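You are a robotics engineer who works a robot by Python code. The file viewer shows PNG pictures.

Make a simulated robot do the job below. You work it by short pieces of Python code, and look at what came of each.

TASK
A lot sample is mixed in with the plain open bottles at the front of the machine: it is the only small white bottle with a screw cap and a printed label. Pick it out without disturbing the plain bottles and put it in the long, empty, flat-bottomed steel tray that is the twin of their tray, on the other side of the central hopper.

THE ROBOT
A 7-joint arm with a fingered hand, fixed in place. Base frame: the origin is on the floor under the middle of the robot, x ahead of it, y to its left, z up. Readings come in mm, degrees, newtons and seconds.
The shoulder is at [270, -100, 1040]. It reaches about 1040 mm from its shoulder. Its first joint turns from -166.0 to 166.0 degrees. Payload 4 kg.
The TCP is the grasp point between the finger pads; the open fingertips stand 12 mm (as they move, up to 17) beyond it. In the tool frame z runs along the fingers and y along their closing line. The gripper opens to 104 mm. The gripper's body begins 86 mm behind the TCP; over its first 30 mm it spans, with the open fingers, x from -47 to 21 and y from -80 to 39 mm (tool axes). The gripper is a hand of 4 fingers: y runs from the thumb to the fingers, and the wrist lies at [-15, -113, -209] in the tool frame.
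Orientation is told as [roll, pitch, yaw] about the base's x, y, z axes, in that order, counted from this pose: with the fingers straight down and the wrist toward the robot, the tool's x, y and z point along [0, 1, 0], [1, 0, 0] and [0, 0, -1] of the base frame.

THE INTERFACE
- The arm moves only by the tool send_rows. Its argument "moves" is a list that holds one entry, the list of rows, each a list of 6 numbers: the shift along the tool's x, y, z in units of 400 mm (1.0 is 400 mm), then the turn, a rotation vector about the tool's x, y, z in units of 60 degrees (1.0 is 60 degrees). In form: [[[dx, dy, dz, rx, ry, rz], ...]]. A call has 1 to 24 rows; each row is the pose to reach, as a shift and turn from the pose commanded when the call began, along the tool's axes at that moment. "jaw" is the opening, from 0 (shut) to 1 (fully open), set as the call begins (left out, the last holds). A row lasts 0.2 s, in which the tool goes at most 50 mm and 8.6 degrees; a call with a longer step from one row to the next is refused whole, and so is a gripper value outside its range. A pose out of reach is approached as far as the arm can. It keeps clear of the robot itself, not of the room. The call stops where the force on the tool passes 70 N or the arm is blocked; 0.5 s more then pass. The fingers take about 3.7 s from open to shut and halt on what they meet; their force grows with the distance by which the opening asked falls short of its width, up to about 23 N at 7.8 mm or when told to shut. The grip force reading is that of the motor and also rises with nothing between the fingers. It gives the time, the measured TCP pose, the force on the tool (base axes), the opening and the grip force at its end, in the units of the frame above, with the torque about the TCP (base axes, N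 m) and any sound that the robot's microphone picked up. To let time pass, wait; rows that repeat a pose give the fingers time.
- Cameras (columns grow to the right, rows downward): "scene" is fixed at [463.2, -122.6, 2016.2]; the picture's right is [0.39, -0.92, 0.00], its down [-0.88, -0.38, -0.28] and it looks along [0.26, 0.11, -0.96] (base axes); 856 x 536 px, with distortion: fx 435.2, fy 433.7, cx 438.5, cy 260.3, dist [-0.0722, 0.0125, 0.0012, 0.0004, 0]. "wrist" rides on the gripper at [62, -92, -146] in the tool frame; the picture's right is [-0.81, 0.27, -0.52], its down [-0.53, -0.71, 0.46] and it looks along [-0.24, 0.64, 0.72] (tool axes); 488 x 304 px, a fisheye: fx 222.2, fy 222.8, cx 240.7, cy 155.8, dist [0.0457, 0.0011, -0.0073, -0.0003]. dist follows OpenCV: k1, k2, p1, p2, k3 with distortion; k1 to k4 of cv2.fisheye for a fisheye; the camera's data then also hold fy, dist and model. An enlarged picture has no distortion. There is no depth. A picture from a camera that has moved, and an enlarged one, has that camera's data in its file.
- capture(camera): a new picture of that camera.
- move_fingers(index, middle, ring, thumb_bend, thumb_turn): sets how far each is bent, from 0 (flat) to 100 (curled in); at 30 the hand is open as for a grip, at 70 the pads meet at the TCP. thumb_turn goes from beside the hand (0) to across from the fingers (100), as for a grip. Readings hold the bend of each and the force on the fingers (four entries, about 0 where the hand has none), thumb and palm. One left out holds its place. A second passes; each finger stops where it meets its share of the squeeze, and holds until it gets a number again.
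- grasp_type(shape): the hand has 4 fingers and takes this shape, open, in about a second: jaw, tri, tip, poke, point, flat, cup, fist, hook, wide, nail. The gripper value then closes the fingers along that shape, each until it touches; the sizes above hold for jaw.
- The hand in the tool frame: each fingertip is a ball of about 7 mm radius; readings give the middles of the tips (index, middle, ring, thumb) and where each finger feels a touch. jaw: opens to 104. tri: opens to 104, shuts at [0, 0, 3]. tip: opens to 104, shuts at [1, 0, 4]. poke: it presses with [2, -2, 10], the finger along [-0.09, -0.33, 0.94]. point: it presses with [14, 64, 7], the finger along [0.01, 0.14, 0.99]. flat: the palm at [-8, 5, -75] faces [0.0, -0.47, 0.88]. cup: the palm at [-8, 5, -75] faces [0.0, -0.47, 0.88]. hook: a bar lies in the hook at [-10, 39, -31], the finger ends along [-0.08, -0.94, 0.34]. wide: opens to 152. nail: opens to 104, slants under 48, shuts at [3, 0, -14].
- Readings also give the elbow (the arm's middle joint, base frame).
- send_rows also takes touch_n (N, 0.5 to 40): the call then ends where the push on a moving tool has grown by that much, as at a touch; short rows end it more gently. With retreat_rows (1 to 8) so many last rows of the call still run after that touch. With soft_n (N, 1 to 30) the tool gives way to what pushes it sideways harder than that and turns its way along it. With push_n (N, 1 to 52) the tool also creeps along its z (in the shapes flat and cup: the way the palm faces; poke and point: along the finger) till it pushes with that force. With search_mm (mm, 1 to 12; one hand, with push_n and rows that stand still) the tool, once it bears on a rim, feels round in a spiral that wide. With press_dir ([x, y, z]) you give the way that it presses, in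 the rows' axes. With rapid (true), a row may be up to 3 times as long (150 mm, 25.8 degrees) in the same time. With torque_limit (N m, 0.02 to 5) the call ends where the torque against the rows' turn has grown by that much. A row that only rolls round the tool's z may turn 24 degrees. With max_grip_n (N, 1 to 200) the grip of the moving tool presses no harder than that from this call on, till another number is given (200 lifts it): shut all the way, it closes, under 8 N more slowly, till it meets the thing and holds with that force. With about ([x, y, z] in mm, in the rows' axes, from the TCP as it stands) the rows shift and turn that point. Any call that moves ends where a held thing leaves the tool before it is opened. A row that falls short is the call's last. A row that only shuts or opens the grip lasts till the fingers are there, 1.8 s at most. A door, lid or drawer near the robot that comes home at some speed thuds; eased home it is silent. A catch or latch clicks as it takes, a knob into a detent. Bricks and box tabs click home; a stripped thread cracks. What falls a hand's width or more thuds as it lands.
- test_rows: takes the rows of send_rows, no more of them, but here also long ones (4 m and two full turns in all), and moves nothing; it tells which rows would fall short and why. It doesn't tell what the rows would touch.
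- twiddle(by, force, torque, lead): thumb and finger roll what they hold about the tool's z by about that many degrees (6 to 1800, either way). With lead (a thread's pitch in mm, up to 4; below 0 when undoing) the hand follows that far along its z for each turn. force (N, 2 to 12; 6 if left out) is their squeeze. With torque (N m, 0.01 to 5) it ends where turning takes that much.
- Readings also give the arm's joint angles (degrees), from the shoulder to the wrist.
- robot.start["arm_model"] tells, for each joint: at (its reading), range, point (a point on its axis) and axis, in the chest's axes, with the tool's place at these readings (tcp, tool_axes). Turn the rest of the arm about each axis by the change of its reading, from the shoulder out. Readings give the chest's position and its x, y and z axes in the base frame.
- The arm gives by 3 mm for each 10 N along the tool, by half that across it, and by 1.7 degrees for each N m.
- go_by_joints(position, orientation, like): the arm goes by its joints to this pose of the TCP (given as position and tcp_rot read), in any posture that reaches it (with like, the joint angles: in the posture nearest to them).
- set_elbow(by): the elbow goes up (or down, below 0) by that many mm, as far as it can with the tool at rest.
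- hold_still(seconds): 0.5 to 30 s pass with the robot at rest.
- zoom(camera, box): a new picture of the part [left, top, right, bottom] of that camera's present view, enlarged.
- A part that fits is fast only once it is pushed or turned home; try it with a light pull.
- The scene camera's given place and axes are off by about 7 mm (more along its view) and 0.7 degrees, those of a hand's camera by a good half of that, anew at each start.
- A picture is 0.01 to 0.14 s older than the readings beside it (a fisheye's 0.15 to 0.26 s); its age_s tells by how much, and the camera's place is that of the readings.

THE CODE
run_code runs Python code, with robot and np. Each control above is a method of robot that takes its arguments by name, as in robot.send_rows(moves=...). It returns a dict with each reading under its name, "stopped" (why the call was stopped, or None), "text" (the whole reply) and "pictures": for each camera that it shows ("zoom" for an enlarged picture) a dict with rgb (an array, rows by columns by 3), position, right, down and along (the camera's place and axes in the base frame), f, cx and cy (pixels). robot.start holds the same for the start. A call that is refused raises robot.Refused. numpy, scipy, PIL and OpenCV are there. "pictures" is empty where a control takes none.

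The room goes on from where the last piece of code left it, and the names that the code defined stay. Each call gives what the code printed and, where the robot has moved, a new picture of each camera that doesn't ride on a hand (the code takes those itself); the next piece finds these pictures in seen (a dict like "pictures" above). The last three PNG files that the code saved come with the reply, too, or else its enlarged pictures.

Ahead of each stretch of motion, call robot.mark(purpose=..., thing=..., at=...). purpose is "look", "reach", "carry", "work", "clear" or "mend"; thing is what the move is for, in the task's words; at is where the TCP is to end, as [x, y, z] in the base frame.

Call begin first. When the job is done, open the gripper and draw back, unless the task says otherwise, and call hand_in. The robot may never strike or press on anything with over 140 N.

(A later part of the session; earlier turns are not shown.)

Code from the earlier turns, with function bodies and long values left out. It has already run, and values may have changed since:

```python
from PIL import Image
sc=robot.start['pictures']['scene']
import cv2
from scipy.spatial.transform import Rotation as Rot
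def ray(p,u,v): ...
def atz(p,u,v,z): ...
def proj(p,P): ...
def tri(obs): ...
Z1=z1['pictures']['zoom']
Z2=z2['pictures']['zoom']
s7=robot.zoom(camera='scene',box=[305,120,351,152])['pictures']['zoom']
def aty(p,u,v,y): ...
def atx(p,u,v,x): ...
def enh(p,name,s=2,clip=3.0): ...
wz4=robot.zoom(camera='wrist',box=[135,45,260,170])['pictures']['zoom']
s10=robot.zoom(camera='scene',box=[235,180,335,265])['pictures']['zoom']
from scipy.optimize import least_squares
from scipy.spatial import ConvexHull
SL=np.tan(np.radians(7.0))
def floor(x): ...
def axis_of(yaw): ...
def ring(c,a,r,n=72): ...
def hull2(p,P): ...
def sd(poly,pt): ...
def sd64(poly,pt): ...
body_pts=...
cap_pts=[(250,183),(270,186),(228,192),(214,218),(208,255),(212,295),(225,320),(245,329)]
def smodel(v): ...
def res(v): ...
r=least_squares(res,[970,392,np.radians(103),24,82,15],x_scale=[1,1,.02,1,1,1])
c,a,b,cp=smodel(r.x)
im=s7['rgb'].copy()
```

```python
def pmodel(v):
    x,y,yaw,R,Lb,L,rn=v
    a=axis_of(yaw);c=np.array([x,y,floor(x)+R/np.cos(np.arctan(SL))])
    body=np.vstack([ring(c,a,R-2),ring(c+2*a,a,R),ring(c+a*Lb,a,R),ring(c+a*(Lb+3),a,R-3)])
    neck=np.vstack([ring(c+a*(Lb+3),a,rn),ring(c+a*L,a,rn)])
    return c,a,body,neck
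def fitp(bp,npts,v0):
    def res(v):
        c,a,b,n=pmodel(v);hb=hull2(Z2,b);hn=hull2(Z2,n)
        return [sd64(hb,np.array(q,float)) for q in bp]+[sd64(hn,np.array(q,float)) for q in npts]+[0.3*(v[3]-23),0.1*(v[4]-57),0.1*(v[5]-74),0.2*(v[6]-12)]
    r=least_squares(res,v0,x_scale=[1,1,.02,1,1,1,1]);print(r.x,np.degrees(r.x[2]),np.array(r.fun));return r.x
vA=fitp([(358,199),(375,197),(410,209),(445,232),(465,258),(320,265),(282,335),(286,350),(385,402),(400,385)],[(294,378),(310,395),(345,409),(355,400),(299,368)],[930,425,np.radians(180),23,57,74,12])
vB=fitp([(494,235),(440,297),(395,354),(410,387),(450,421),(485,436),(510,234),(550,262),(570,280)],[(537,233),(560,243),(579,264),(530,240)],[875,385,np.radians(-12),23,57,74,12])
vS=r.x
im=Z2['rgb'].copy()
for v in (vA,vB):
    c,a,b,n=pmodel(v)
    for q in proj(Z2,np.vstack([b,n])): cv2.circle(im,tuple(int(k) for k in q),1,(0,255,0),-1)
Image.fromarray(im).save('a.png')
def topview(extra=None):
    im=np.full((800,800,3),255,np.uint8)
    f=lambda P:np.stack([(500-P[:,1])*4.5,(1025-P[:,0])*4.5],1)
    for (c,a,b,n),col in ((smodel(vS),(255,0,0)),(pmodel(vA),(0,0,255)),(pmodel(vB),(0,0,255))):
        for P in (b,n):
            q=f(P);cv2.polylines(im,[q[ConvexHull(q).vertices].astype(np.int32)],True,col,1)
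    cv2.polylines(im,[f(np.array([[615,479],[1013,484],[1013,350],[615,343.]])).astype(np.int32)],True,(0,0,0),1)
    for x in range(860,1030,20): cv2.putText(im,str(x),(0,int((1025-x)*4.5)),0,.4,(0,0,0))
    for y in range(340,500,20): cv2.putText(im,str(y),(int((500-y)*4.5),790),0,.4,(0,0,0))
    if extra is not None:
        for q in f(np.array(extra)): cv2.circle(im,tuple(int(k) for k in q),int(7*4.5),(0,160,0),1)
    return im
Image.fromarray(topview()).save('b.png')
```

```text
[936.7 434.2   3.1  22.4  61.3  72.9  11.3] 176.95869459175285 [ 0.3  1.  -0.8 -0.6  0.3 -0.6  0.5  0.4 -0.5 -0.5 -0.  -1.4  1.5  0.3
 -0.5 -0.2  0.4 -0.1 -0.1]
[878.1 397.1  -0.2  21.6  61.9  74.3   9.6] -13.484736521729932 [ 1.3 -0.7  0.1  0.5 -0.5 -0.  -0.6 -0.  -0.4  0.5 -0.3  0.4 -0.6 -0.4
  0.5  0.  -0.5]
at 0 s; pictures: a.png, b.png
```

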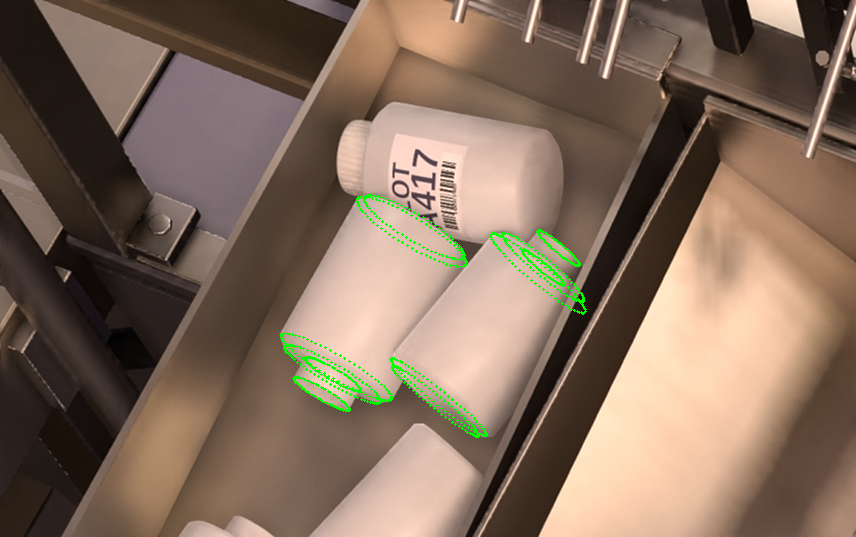

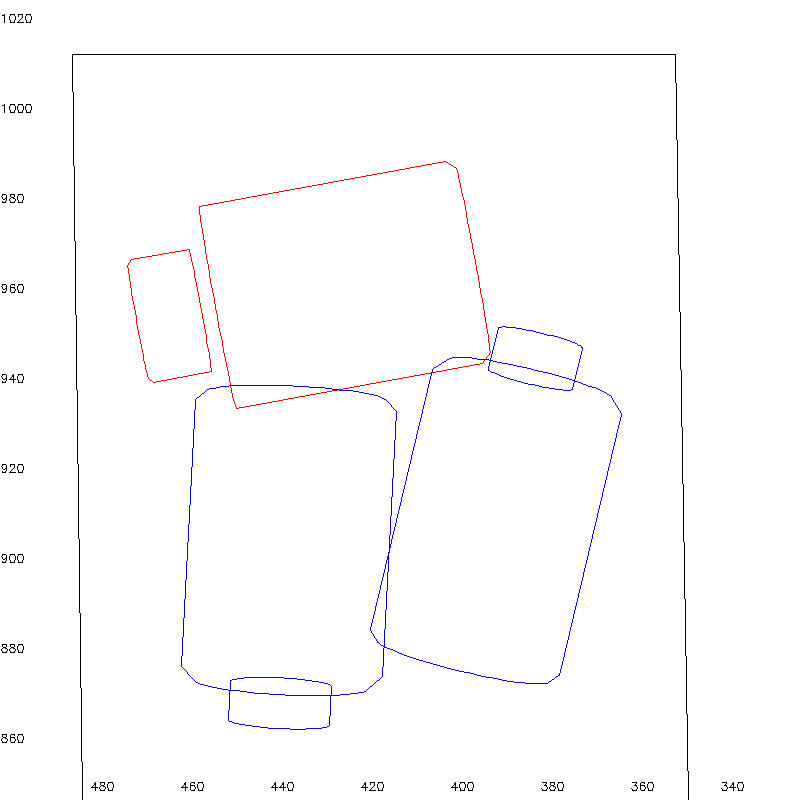

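```python
from scipy.spatial.transform import Slerp
R0=np.array([[0,1,0],[1,0,0],[0,0,-1.]]).T
def RPY(r,p,y): return Rot.from_euler('xyz',[r,p,y],degrees=True).as_matrix()@R0
def toRPY(R): return Rot.from_matrix(R@R0.T).as_euler('xyz',degrees=True)
cmdP=np.array(robot.start['position'],float);cmdR=RPY(*robot.start['tcp_rot'])
def rows_of(poses):
    return [list(map(float,np.r_[cmdR.T@(np.array(P)-cmdP)/400,np.degrees(Rot.from_matrix(cmdR.T@R).as_rotvec())/60])) for P,R in poses]
for roll in (-20,-25,-30,-35):
    Rg=RPY(roll,0,98);G=np.array([958,432,957.])
    t=robot.test_rows(moves=[rows_of([([790,390,1110],RPY(-15,0,55)),(G-70*Rg[:,2],Rg),(G,Rg)])])
    print(roll,G+Rg@[-15,-113,-209],np.linalg.norm(G+Rg@[-15,-113,-209]-[270,-100,1040]),G+Rg@[62,-92,-146],t['text'])
for z in (890,1200,1400): print('pole',atz(sc,285,412,z),'box',atz(sc,232,358,z),atz(sc,277,430,z),'rail',atz(sc,205,58,z),atz(sc,10,355,z))
h1=robot.zoom(camera='scene',box=[500,405,640,536])['pictures']['zoom']
h2=robot.zoom(camera='wrist',box=[190,90,400,300])['pictures']['zoom']
h3=robot.zoom(camera='scene',box=[400,120,510,200])['pictures']['zoom']
```

```text
-20 [ 916.9  312.1 1158.5] 776.1203963542831 [ 863.7  325.8 1073. ] every row is in reach
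fingertips at the last pose, as now bent (base frame): [[945.0, 489.0, 954.0], [961.0, 492.0, 958.0], [975.0, 494.0, 968.0], [966.0, 374.0, 957.0]]
-25 [ 899.7  309.7 1152.8] 759.6817459296698 [ 854.1  324.5 1063.1] every row is in reach
fingertips at the last pose, as now bent (base frame): [[945.0, 489.0, 953.0], [961.0, 492.0, 959.0], [974.0, 494.0, 970.0], [966.0, 374.0, 957.0]]
-30 [ 883.1  307.4 1145.5] 743.6238113093203 [ 845.3  323.3 1052.4] every row is in reach
fingertips at the last pose, as now bent (base frame): [[946.0, 489.0, 953.0], [961.0, 492.0, 960.0], [973.0, 494.0, 972.0], [967.0, 374.0, 957.0]]
-35 [ 867.2  305.1 1136.8] 728.0979621048923 [ 837.6  322.2 1041. ] every row is in reach
fingertips at the last pose, as now bent (base frame): [[946.0, 489.0, 952.0], [960.0, 492.0, 961.0], [972.0, 493.0, 974.0], [967.0, 374.0, 957.0]]
pole [253.8 202.7 890. ] box [314.8 392.9 890. ] [207.7 201.  890. ] rail [1101.2  980.   890. ] [ 64.1 969.2 890. ]
pole [ 311.4  113.2 1200. ] box [ 355.6  251.  1200. ] [ 278.1  111.9 1200. ] rail [ 925.6  676.5 1200. ] [ 174.   668.7 1200. ]
pole [ 348.6   55.4 1400. ] box [ 382.   159.4 1400. ] [ 323.4   54.5 1400. ] rail [ 812.3  480.7 1400. ] [ 244.8  474.8 1400. ]
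at 0 s; pictures: scene, 021_zoom.png, 022_zoom.png, 023_zoom.png
```

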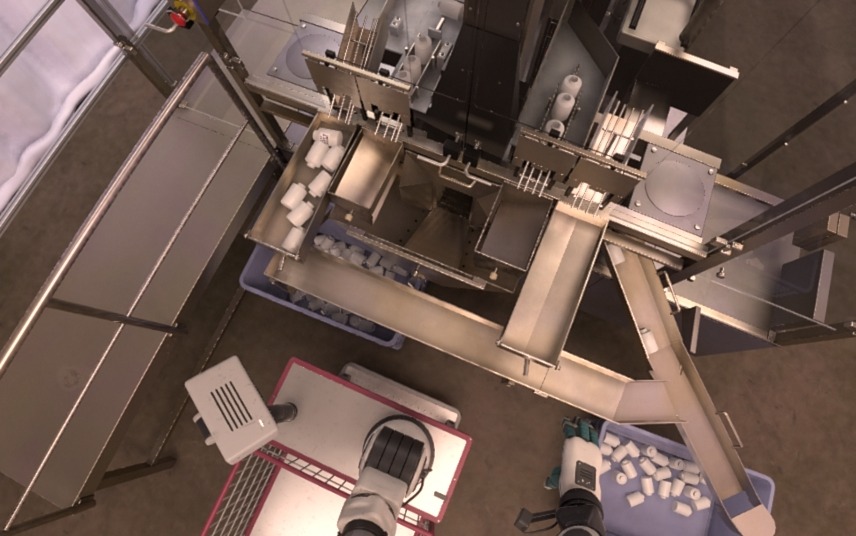

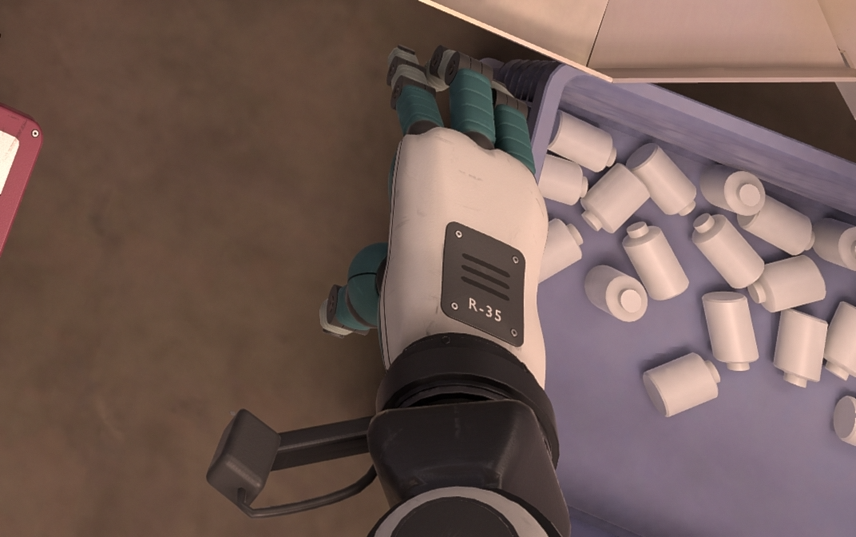

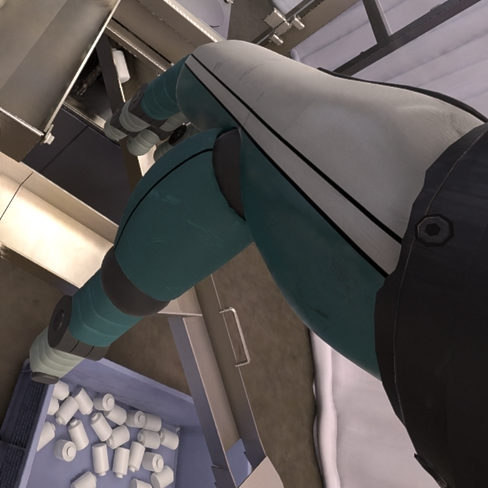

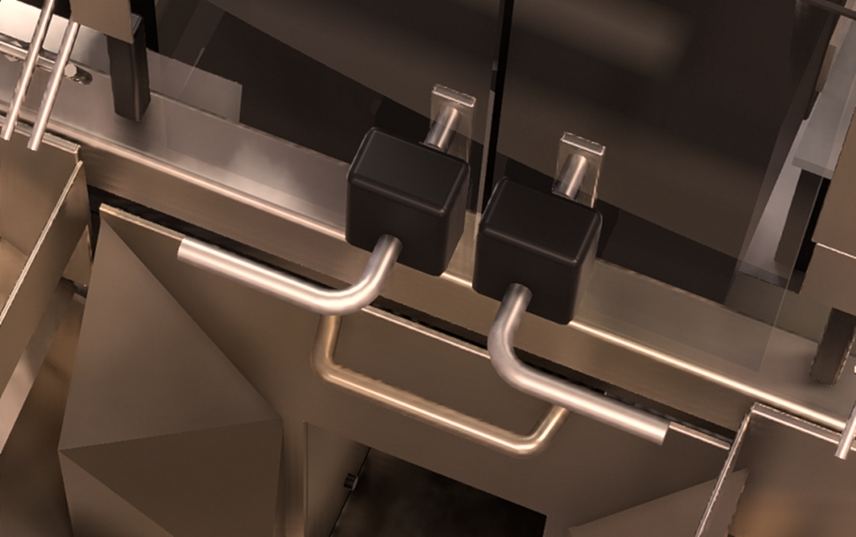

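```python
for zf in (0,100,200,300):
    F=atz(sc,180,329,zf); print(zf,F,aty(sc,48,300,F[1]),aty(sc,205,58,F[1]))
B=atx(h3,420,145,1025);print('lock top',B)
for z in (1080,1100,1120): print(atz(h3,182,250,z),atz(h3,665,432,z))
r1=robot.zoom(camera='scene',box=[20,30,320,380])
```

```text
0 [ 211.4 1101.6    0. ] [ 203.8 1101.6  742.6] [1171.5 1101.6  765.8]
100 [ 223.8 1040.9  100. ] [ 216.7 1040.9  805.8] [1136.4 1040.9  827.8]
200 [236.3 980.1 200. ] [229.6 980.1 869. ] [1101.3  980.1  889.8]
300 [248.8 919.4 300. ] [242.4 919.4 932.1] [1066.1  919.4  951.9]
lock top [1025.    75.9 1055.1]
[ 935.8  134.2 1080. ] [ 937.1  -55.2 1080. ]
[ 925.7  128.7 1100. ] [ 927.   -56.6 1100. ]
[ 915.6  123.2 1120. ] [ 916.9  -58.1 1120. ]
at 0 s; pictures: 025_zoom.png
```

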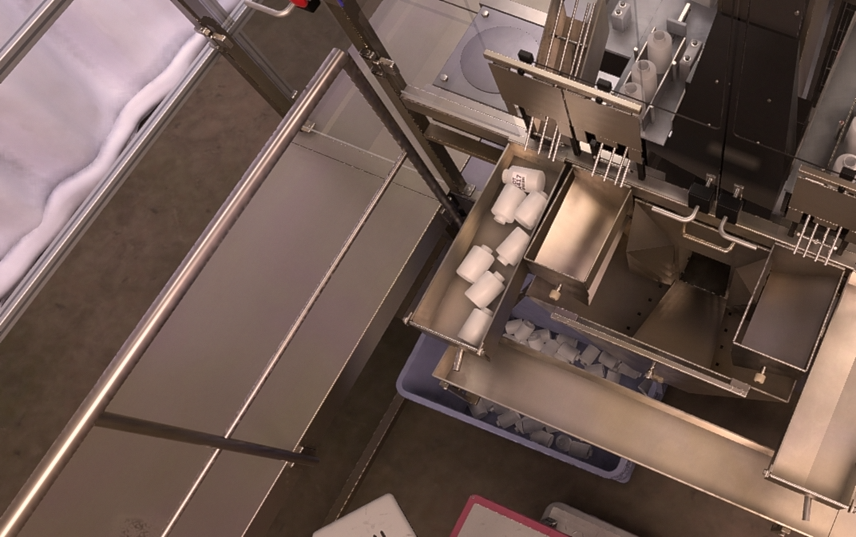

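```python
def show(r,keys=('stopped','clock','position','tcp_rot','wrist_force','grip_width','gripper_force','bend','finger forces','fingertips','joint angles','elbow')):
    print(r['text'])
def send(poses,**kw):
    global cmdP,cmdR,last
    r=robot.send_rows(moves=[rows_of(poses)],**kw)
    if r['stopped']: cmdP=np.array(r['position'],float);cmdR=RPY(*r['tcp_rot'])
    else: cmdP=np.array(poses[-1][0],float);cmdR=poses[-1][1]
    last=r;show(r);return r
def path(ctrl,Rend,n,rot_range=(0,1),ramp=0.25):
    C=np.array([cmdP]+[np.array(c,float) for c in ctrl])
    def bez(t):
        Q=C.copy()
        while len(Q)>1: Q=Q[:-1]*(1-t)+Q[1:]*t
        return Q[0]
    T=np.linspace(0,1,400);Ps=np.array([bez(t) for t in T]);S=np.r_[0,np.cumsum(np.linalg.norm(np.diff(Ps,axis=0),axis=1))]
    tt=(np.arange(n)+.5)/n;v=np.minimum(1,np.minimum(tt,1-tt)/ramp) if ramp else np.ones(n);s=np.cumsum(v)/v.sum()
    sl=Slerp([0,1],Rot.from_matrix([cmdR,Rend]))
    return [(bez(np.interp(k*S[-1],S,T)),sl(float(np.clip((k-rot_range[0])/(rot_range[1]-rot_range[0]),0,1))).as_matrix()) for k in s]
def steps(ps):
    P=[cmdP]+[p for p,_ in ps];R=[cmdR]+[q for _,q in ps]
    return max(np.linalg.norm(P[i+1]-P[i]) for i in range(len(ps))),max(np.degrees(Rot.from_matrix(R[i].T@R[i+1]).magnitude()) for i in range(len(ps)))
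ps=path([[690,0,1170],[880,412,1080]],RPY(-17,0,70),23,ramp=0.17)
print(steps(ps));t=robot.test_rows(moves=[rows_of(ps)]);print(t['text'])
if 'every row' in t['text']:
    robot.mark(purpose='reach',thing='lot sample bottle',at=[958,432,956])
    show(robot.grasp_type(shape='tip'))
    send(ps)
    w1=robot.capture(camera='wrist')['pictures']['wrist'];enh(w1,'a.png',3,0)
    u,v=proj(w1,[955,432,950])[0];print(u,v)
    w1z=robot.zoom(camera='wrist',box=[int(u-55),int(v-55),int(u+55),int(v+55)])['pictures']['zoom'];enh(w1z,'b.png',2,0)
```

```text
(np.float64(47.98494518905297), np.float64(3.761419037313168))
every row is in reach
fingertips at the last pose, as now bent (base frame): [[894.0, 468.0, 1077.0], [910.0, 463.0, 1081.0], [925.0, 458.0, 1090.0], [860.0, 356.0, 1080.0]]
clock: 0.9
position: [429.1, -376.8, 1173.9]
tcp_rot: [0.1, 0.1, 0.0]
wrist_force: [-0.5, 0.1, -0.8]
ft_torque: [-0.03, 0.02, 0.03]
grip_width: 103.5
gripper_force: 0.0
shape: tip
bend: [31.0, 90.0, 92.0, 30.0, 97.0]
finger forces: [0.0, 0.0, 0.1, 0.0, 0.0, 0.0]
fingertips: [[0.4, 58.0, 3.2], [-9.6, -3.2, -41.7], [-24.9, -6.7, -49.8], [0.9, -58.8, 1.7]]
joint angles: [-0.9, -36.8, -50.7, 123.0, -0.3, 56.5, -49.8]
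elbow: [36.5, -136.1, 1397.0]
chest position: [270.4, -0.9, 1038.9]
chest axes: [[1.0, 0.0, -0.0011], [0.0, 1.0, 0.0013], [0.0011, -0.0013, 1.0]]
clock: 6.6
position: [877.7, 411.0, 1081.6]
tcp_rot: [-17.2, 0.0, 70.0]
wrist_force: [0.1, -0.3, -0.2]
ft_torque: [-0.03, -0.02, -0.04]
grip_width: 103.8
gripper_force: 0.0
shape: tip
bend: [30.0, 93.0, 95.0, 30.0, 97.0]
finger forces: [0.0, 0.1, 0.1, 0.0, 0.0, 0.0]
fingertips: [[-0.1, 57.8, 1.1], [-9.1, -4.9, -47.2], [-25.5, -6.4, -54.3], [0.4, -60.7, 2.4]]
joint angles: [-35.3, 38.9, 6.4, 65.9, 3.7, 35.6, -39.2]
elbow: [508.5, 76.4, 1344.8]
joints allow a turn about the tool's z of: [40.0, -40.0]
chest position: [271.3, -0.1, 1038.4]
chest axes: [[1.0, 0.0001, -0.0018], [-0.0001, 1.0, -0.0002], [0.0018, 0.0002, 1.0]]
211.40675415893685 208.82763078495384
at 7 s; pictures: scene, a.png, b.png
```

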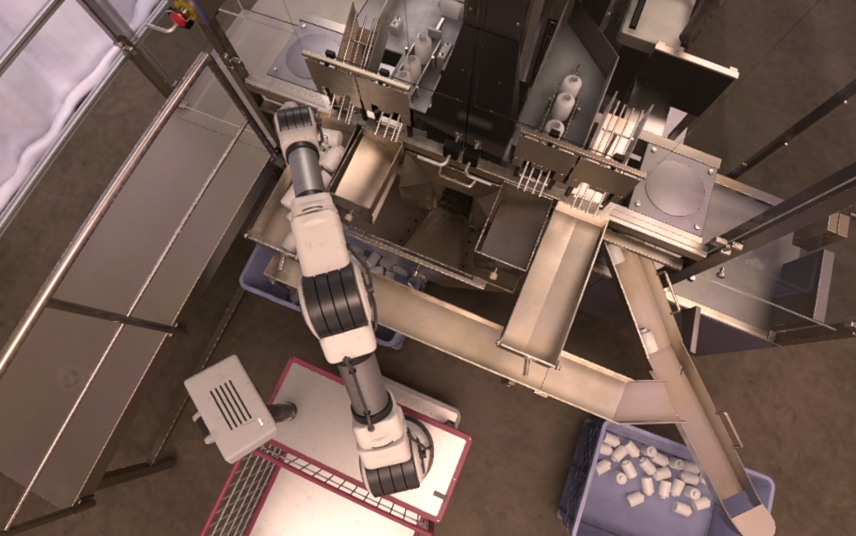

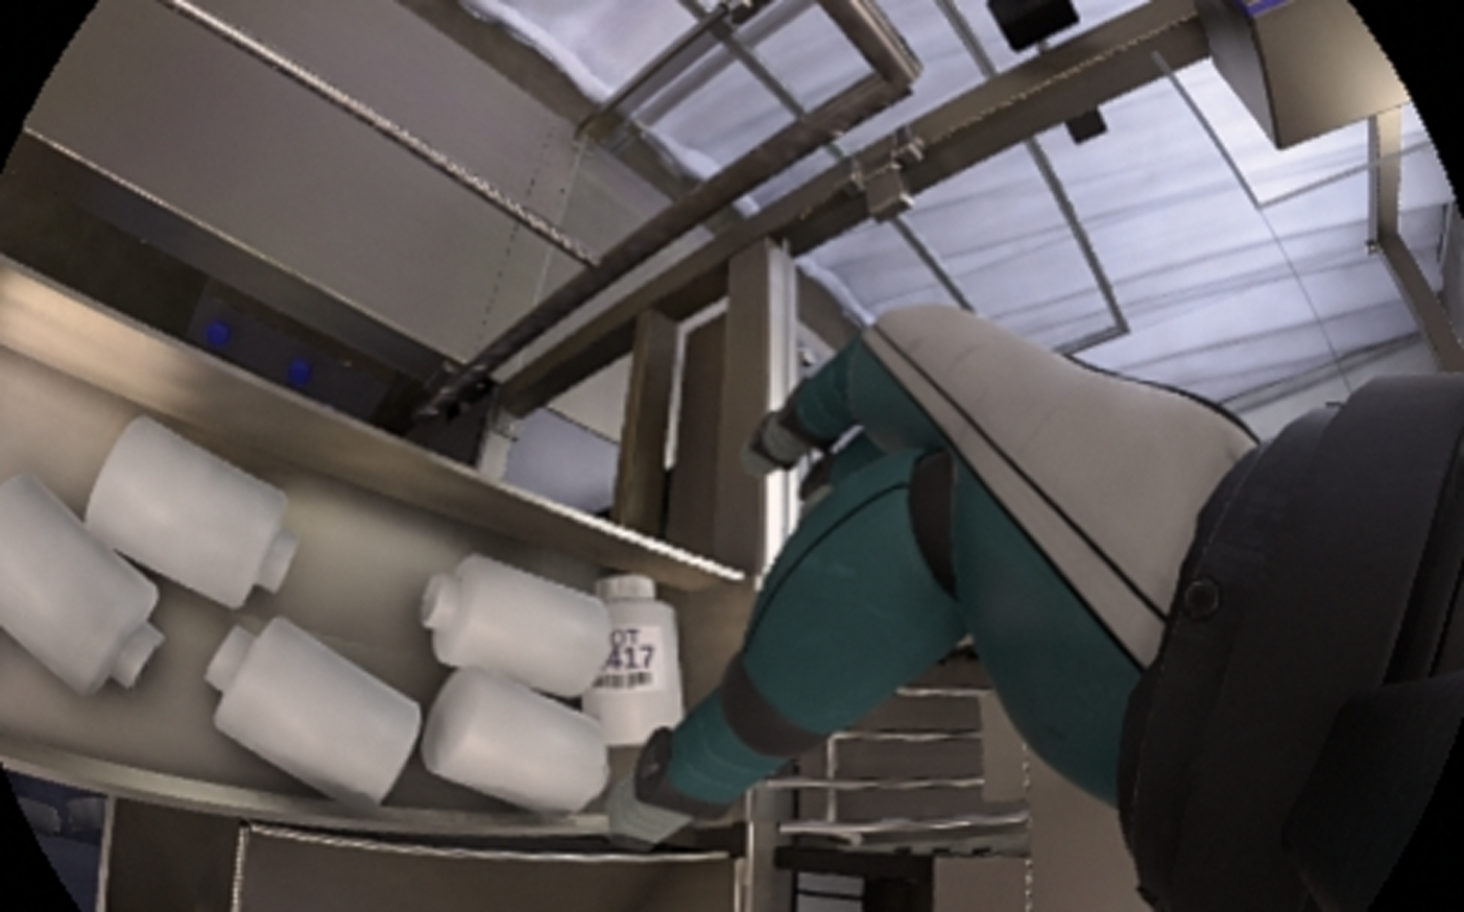

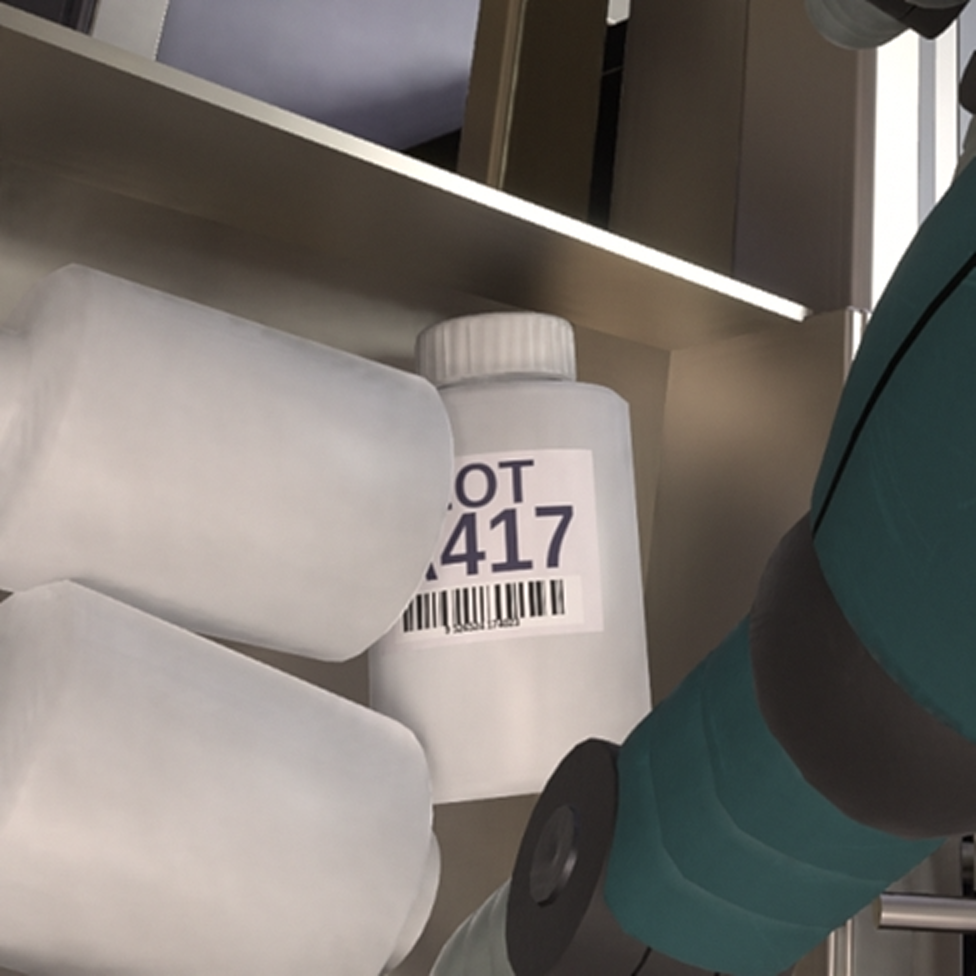

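```python
pts3={
'label tr':[(w1z,592/2,450/2),(s7,321,210)],
'label br':[(w1z,603/2,631/2),(s7,459,235)],
'7 tr':[(w1z,573/2,506/2),(s7,359,239)],
'T tr':[(w1z,533/2,460/2),(s7,316,265)],
'bar tr':[(w1z,563/2,580/2),(s7,412,261)],
'bar br':[(w1z,565/2,614/2),(s7,436,265)],
'corner floor':[(w1z,670/2,351/2),(s7,329,42)],
'rod':[(w1z,880/2,911/2),(s7,573,33)],
}
for k,o in pts3.items(): print(k,*tri(o))
w1b=robot.zoom(camera='wrist',box=[225,215,345,300])['pictures']['zoom'];enh(w1b,'a.png',2,0)
w1c=robot.zoom(camera='wrist',box=[185,125,295,290])['pictures']['zoom'];enh(w1c,'b.png',2,0)
w1d=robot.zoom(camera='wrist',box=[40,120,240,300])['pictures']['zoom'];enh(w1d,'c.png',2,2)
print(w1['position'])
```

```text
label tr [945.5 430.1 987.5] [6.494470342953024, 6.494470342952895]
label br [947.9 401.3 992.2] [6.753562126819967, 6.7535621268198875]
7 tr [941.7 419.9 989. ] [6.573424759040714, 6.57342475904085]
T tr [934.7 426.1 986.4] [6.608758120305598, 6.608758120305395]
bar tr [940.4 407.9 990.3] [6.707147669186389, 6.7071476691863925]
bar br [940.7 402.8 991.4] [6.815096675804666, 6.815096675804471]
corner floor [1000.7  468.4  945.5] [6.817954674896224, 6.817954674896091]
rod [ 964.   368.7 1042.4] [13.659729889536964, 13.659729889536788]
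[ 750.   358.  1203.9]
at 7 s; pictures: a.png, b.png, c.png
```

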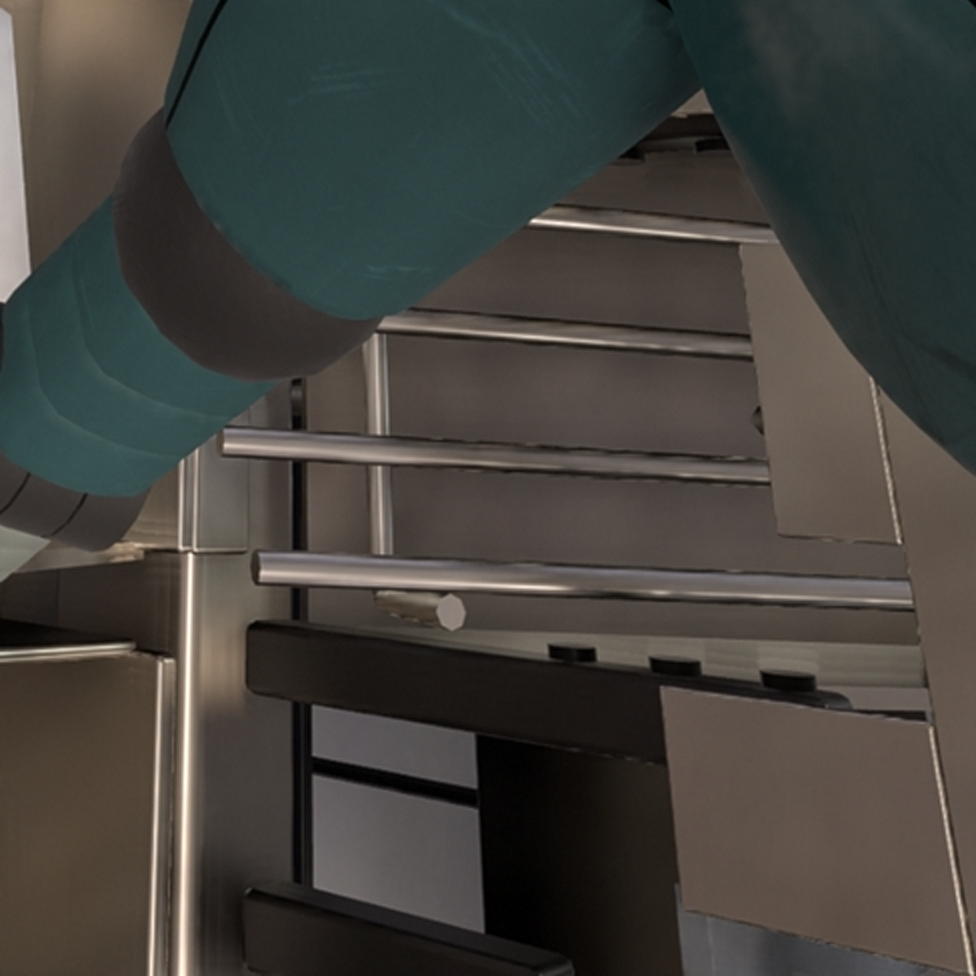

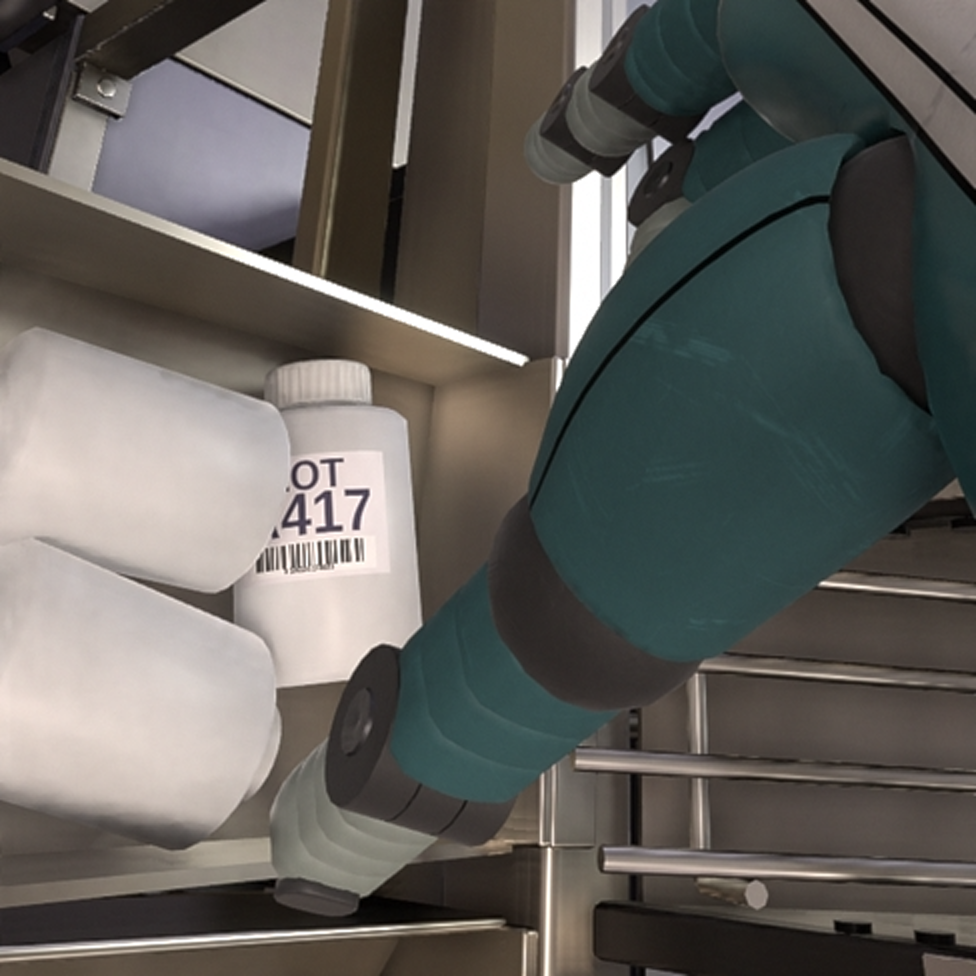

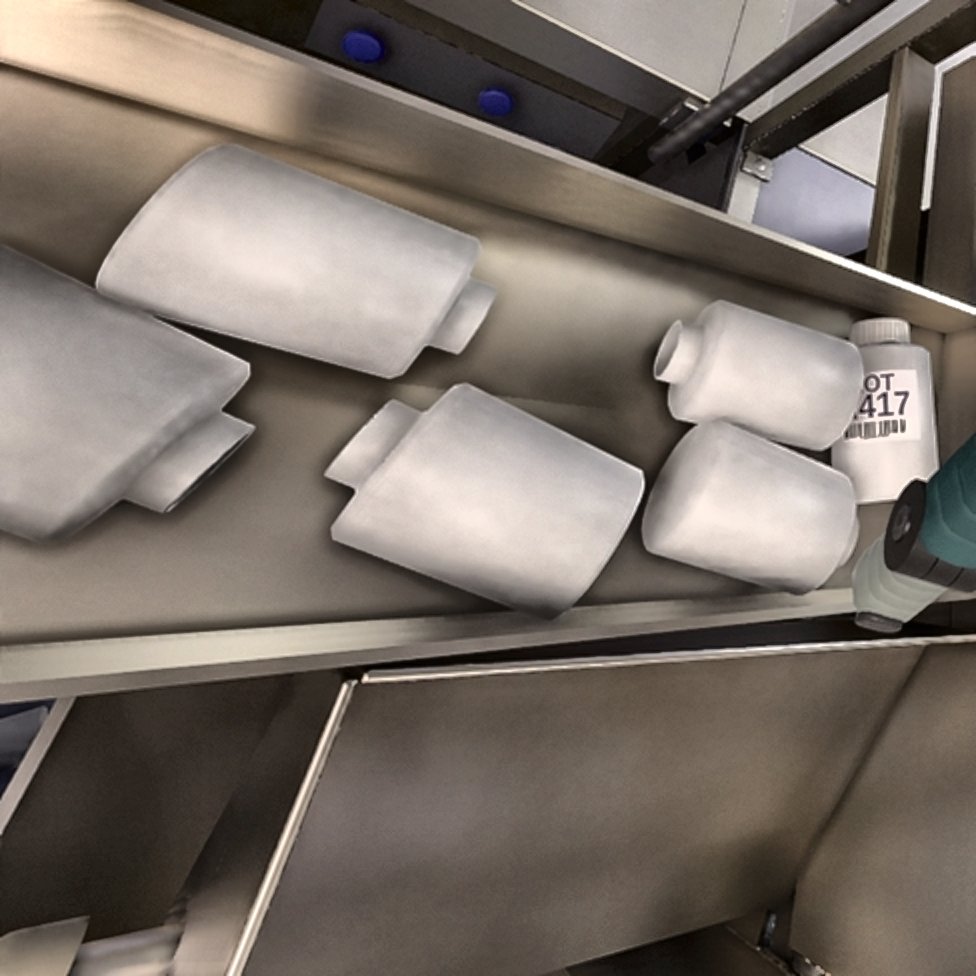

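```python
st0=robot.start; st1=last
def pose(st): return np.array(st['position'],float),RPY(*st['tcp_rot'])
def tips(st):
    P,R=pose(st); return P+np.array(st['fingertips'])@R.T
def drawtips(p,st,name,s=2):
    im=cv2.resize(p['rgb'],None,fx=s,fy=s,interpolation=cv2.INTER_CUBIC)
    for T in tips(st):
        d=T-p['position'];d/=np.linalg.norm(d)
        q=proj(p,ring(T,d,7.3))*s+(s-1)/2;cv2.polylines(im,[q.astype(np.int32)],True,(255,255,0),1)
    Image.fromarray(im).save(name)
drawtips(w1c,st1,'a.png');drawtips(h1,st0,'b.png');drawtips(h2,st0,'c.png')
```

```text
at 7 s; pictures: a.png, b.png, c.png
```

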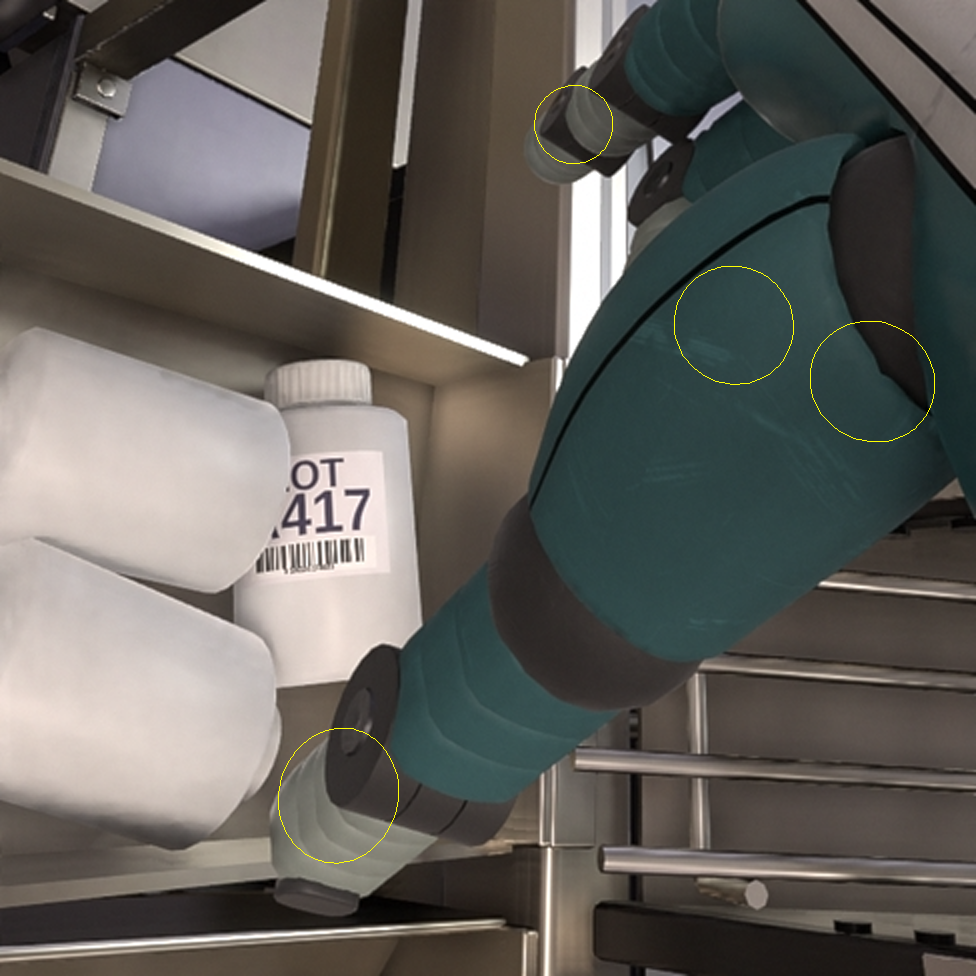

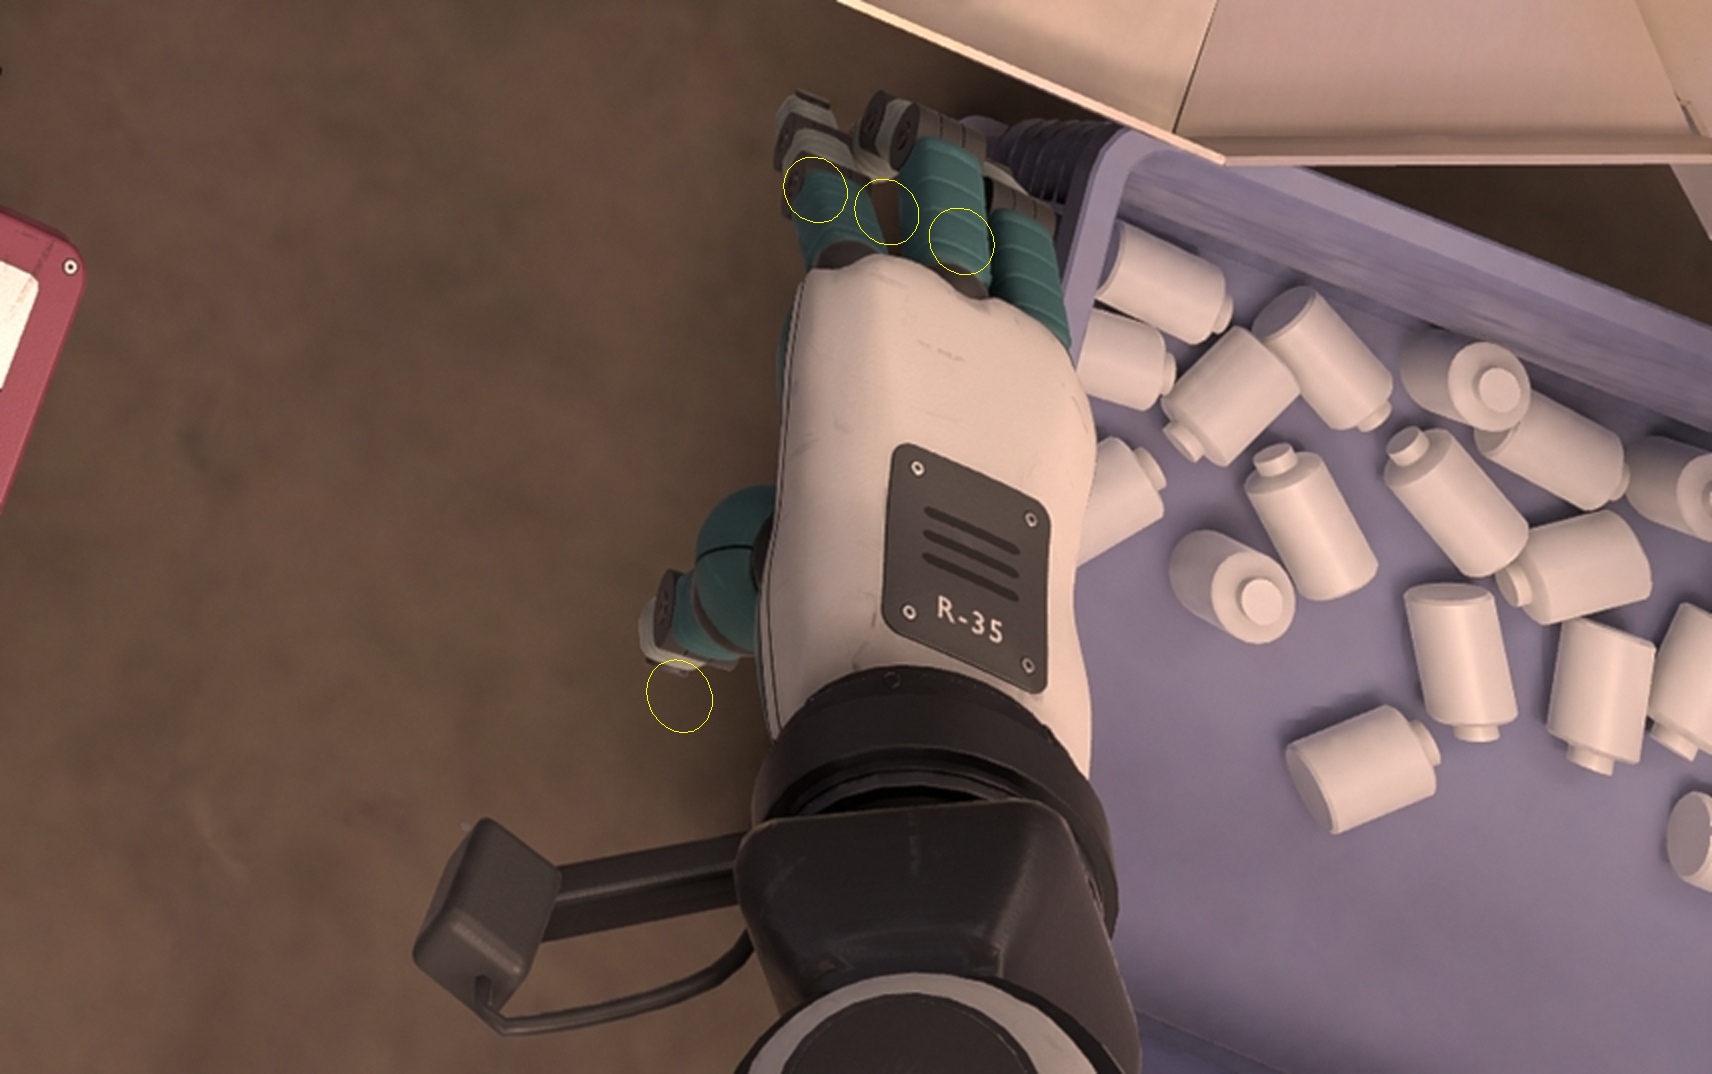

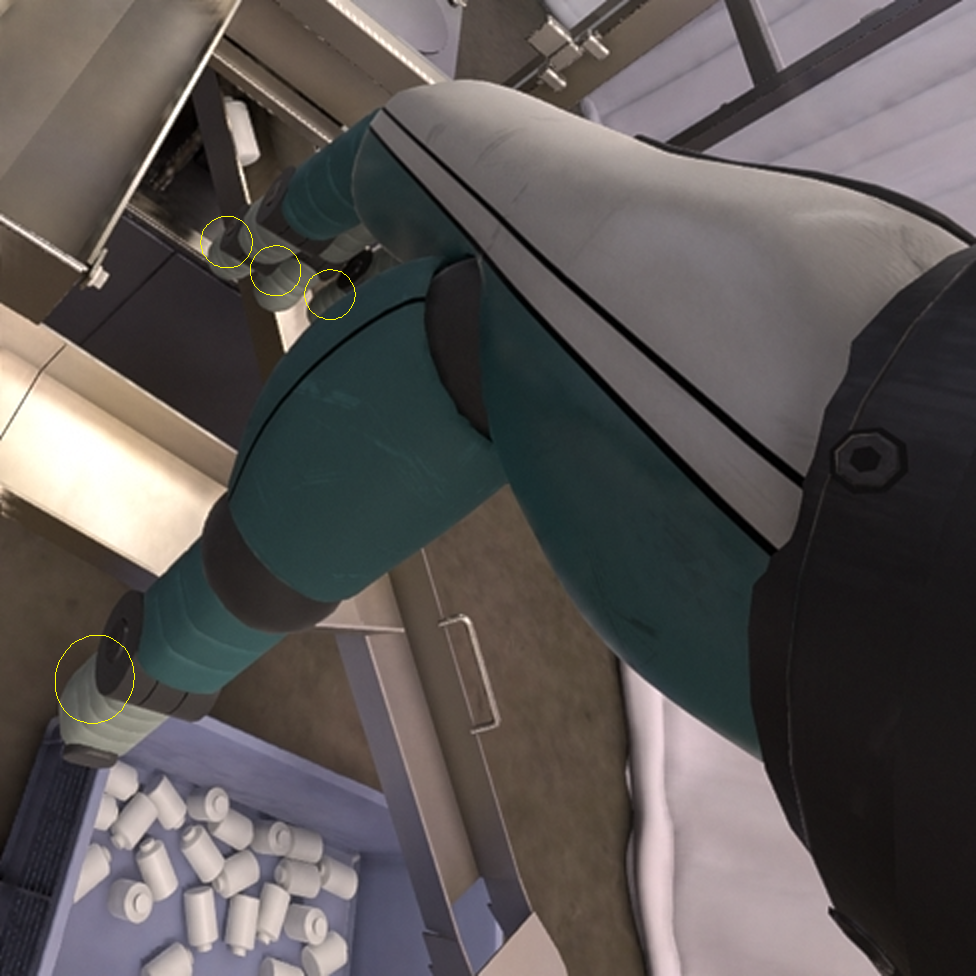

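```python
h4=robot.zoom(camera='scene',box=[260,90,350,170])['pictures']['zoom'];drawtips(h4,st1,'a.png',2)
s11=robot.zoom(camera='scene',box=[325,85,395,140])['pictures']['zoom'];enh(s11,'b.png',2,2)
w1e=robot.zoom(camera='wrist',box=[170,0,330,130])['pictures']['zoom'];enh(w1e,'c.png',2,0)
```

```text
at 7 s; pictures: a.png, b.png, c.png
```

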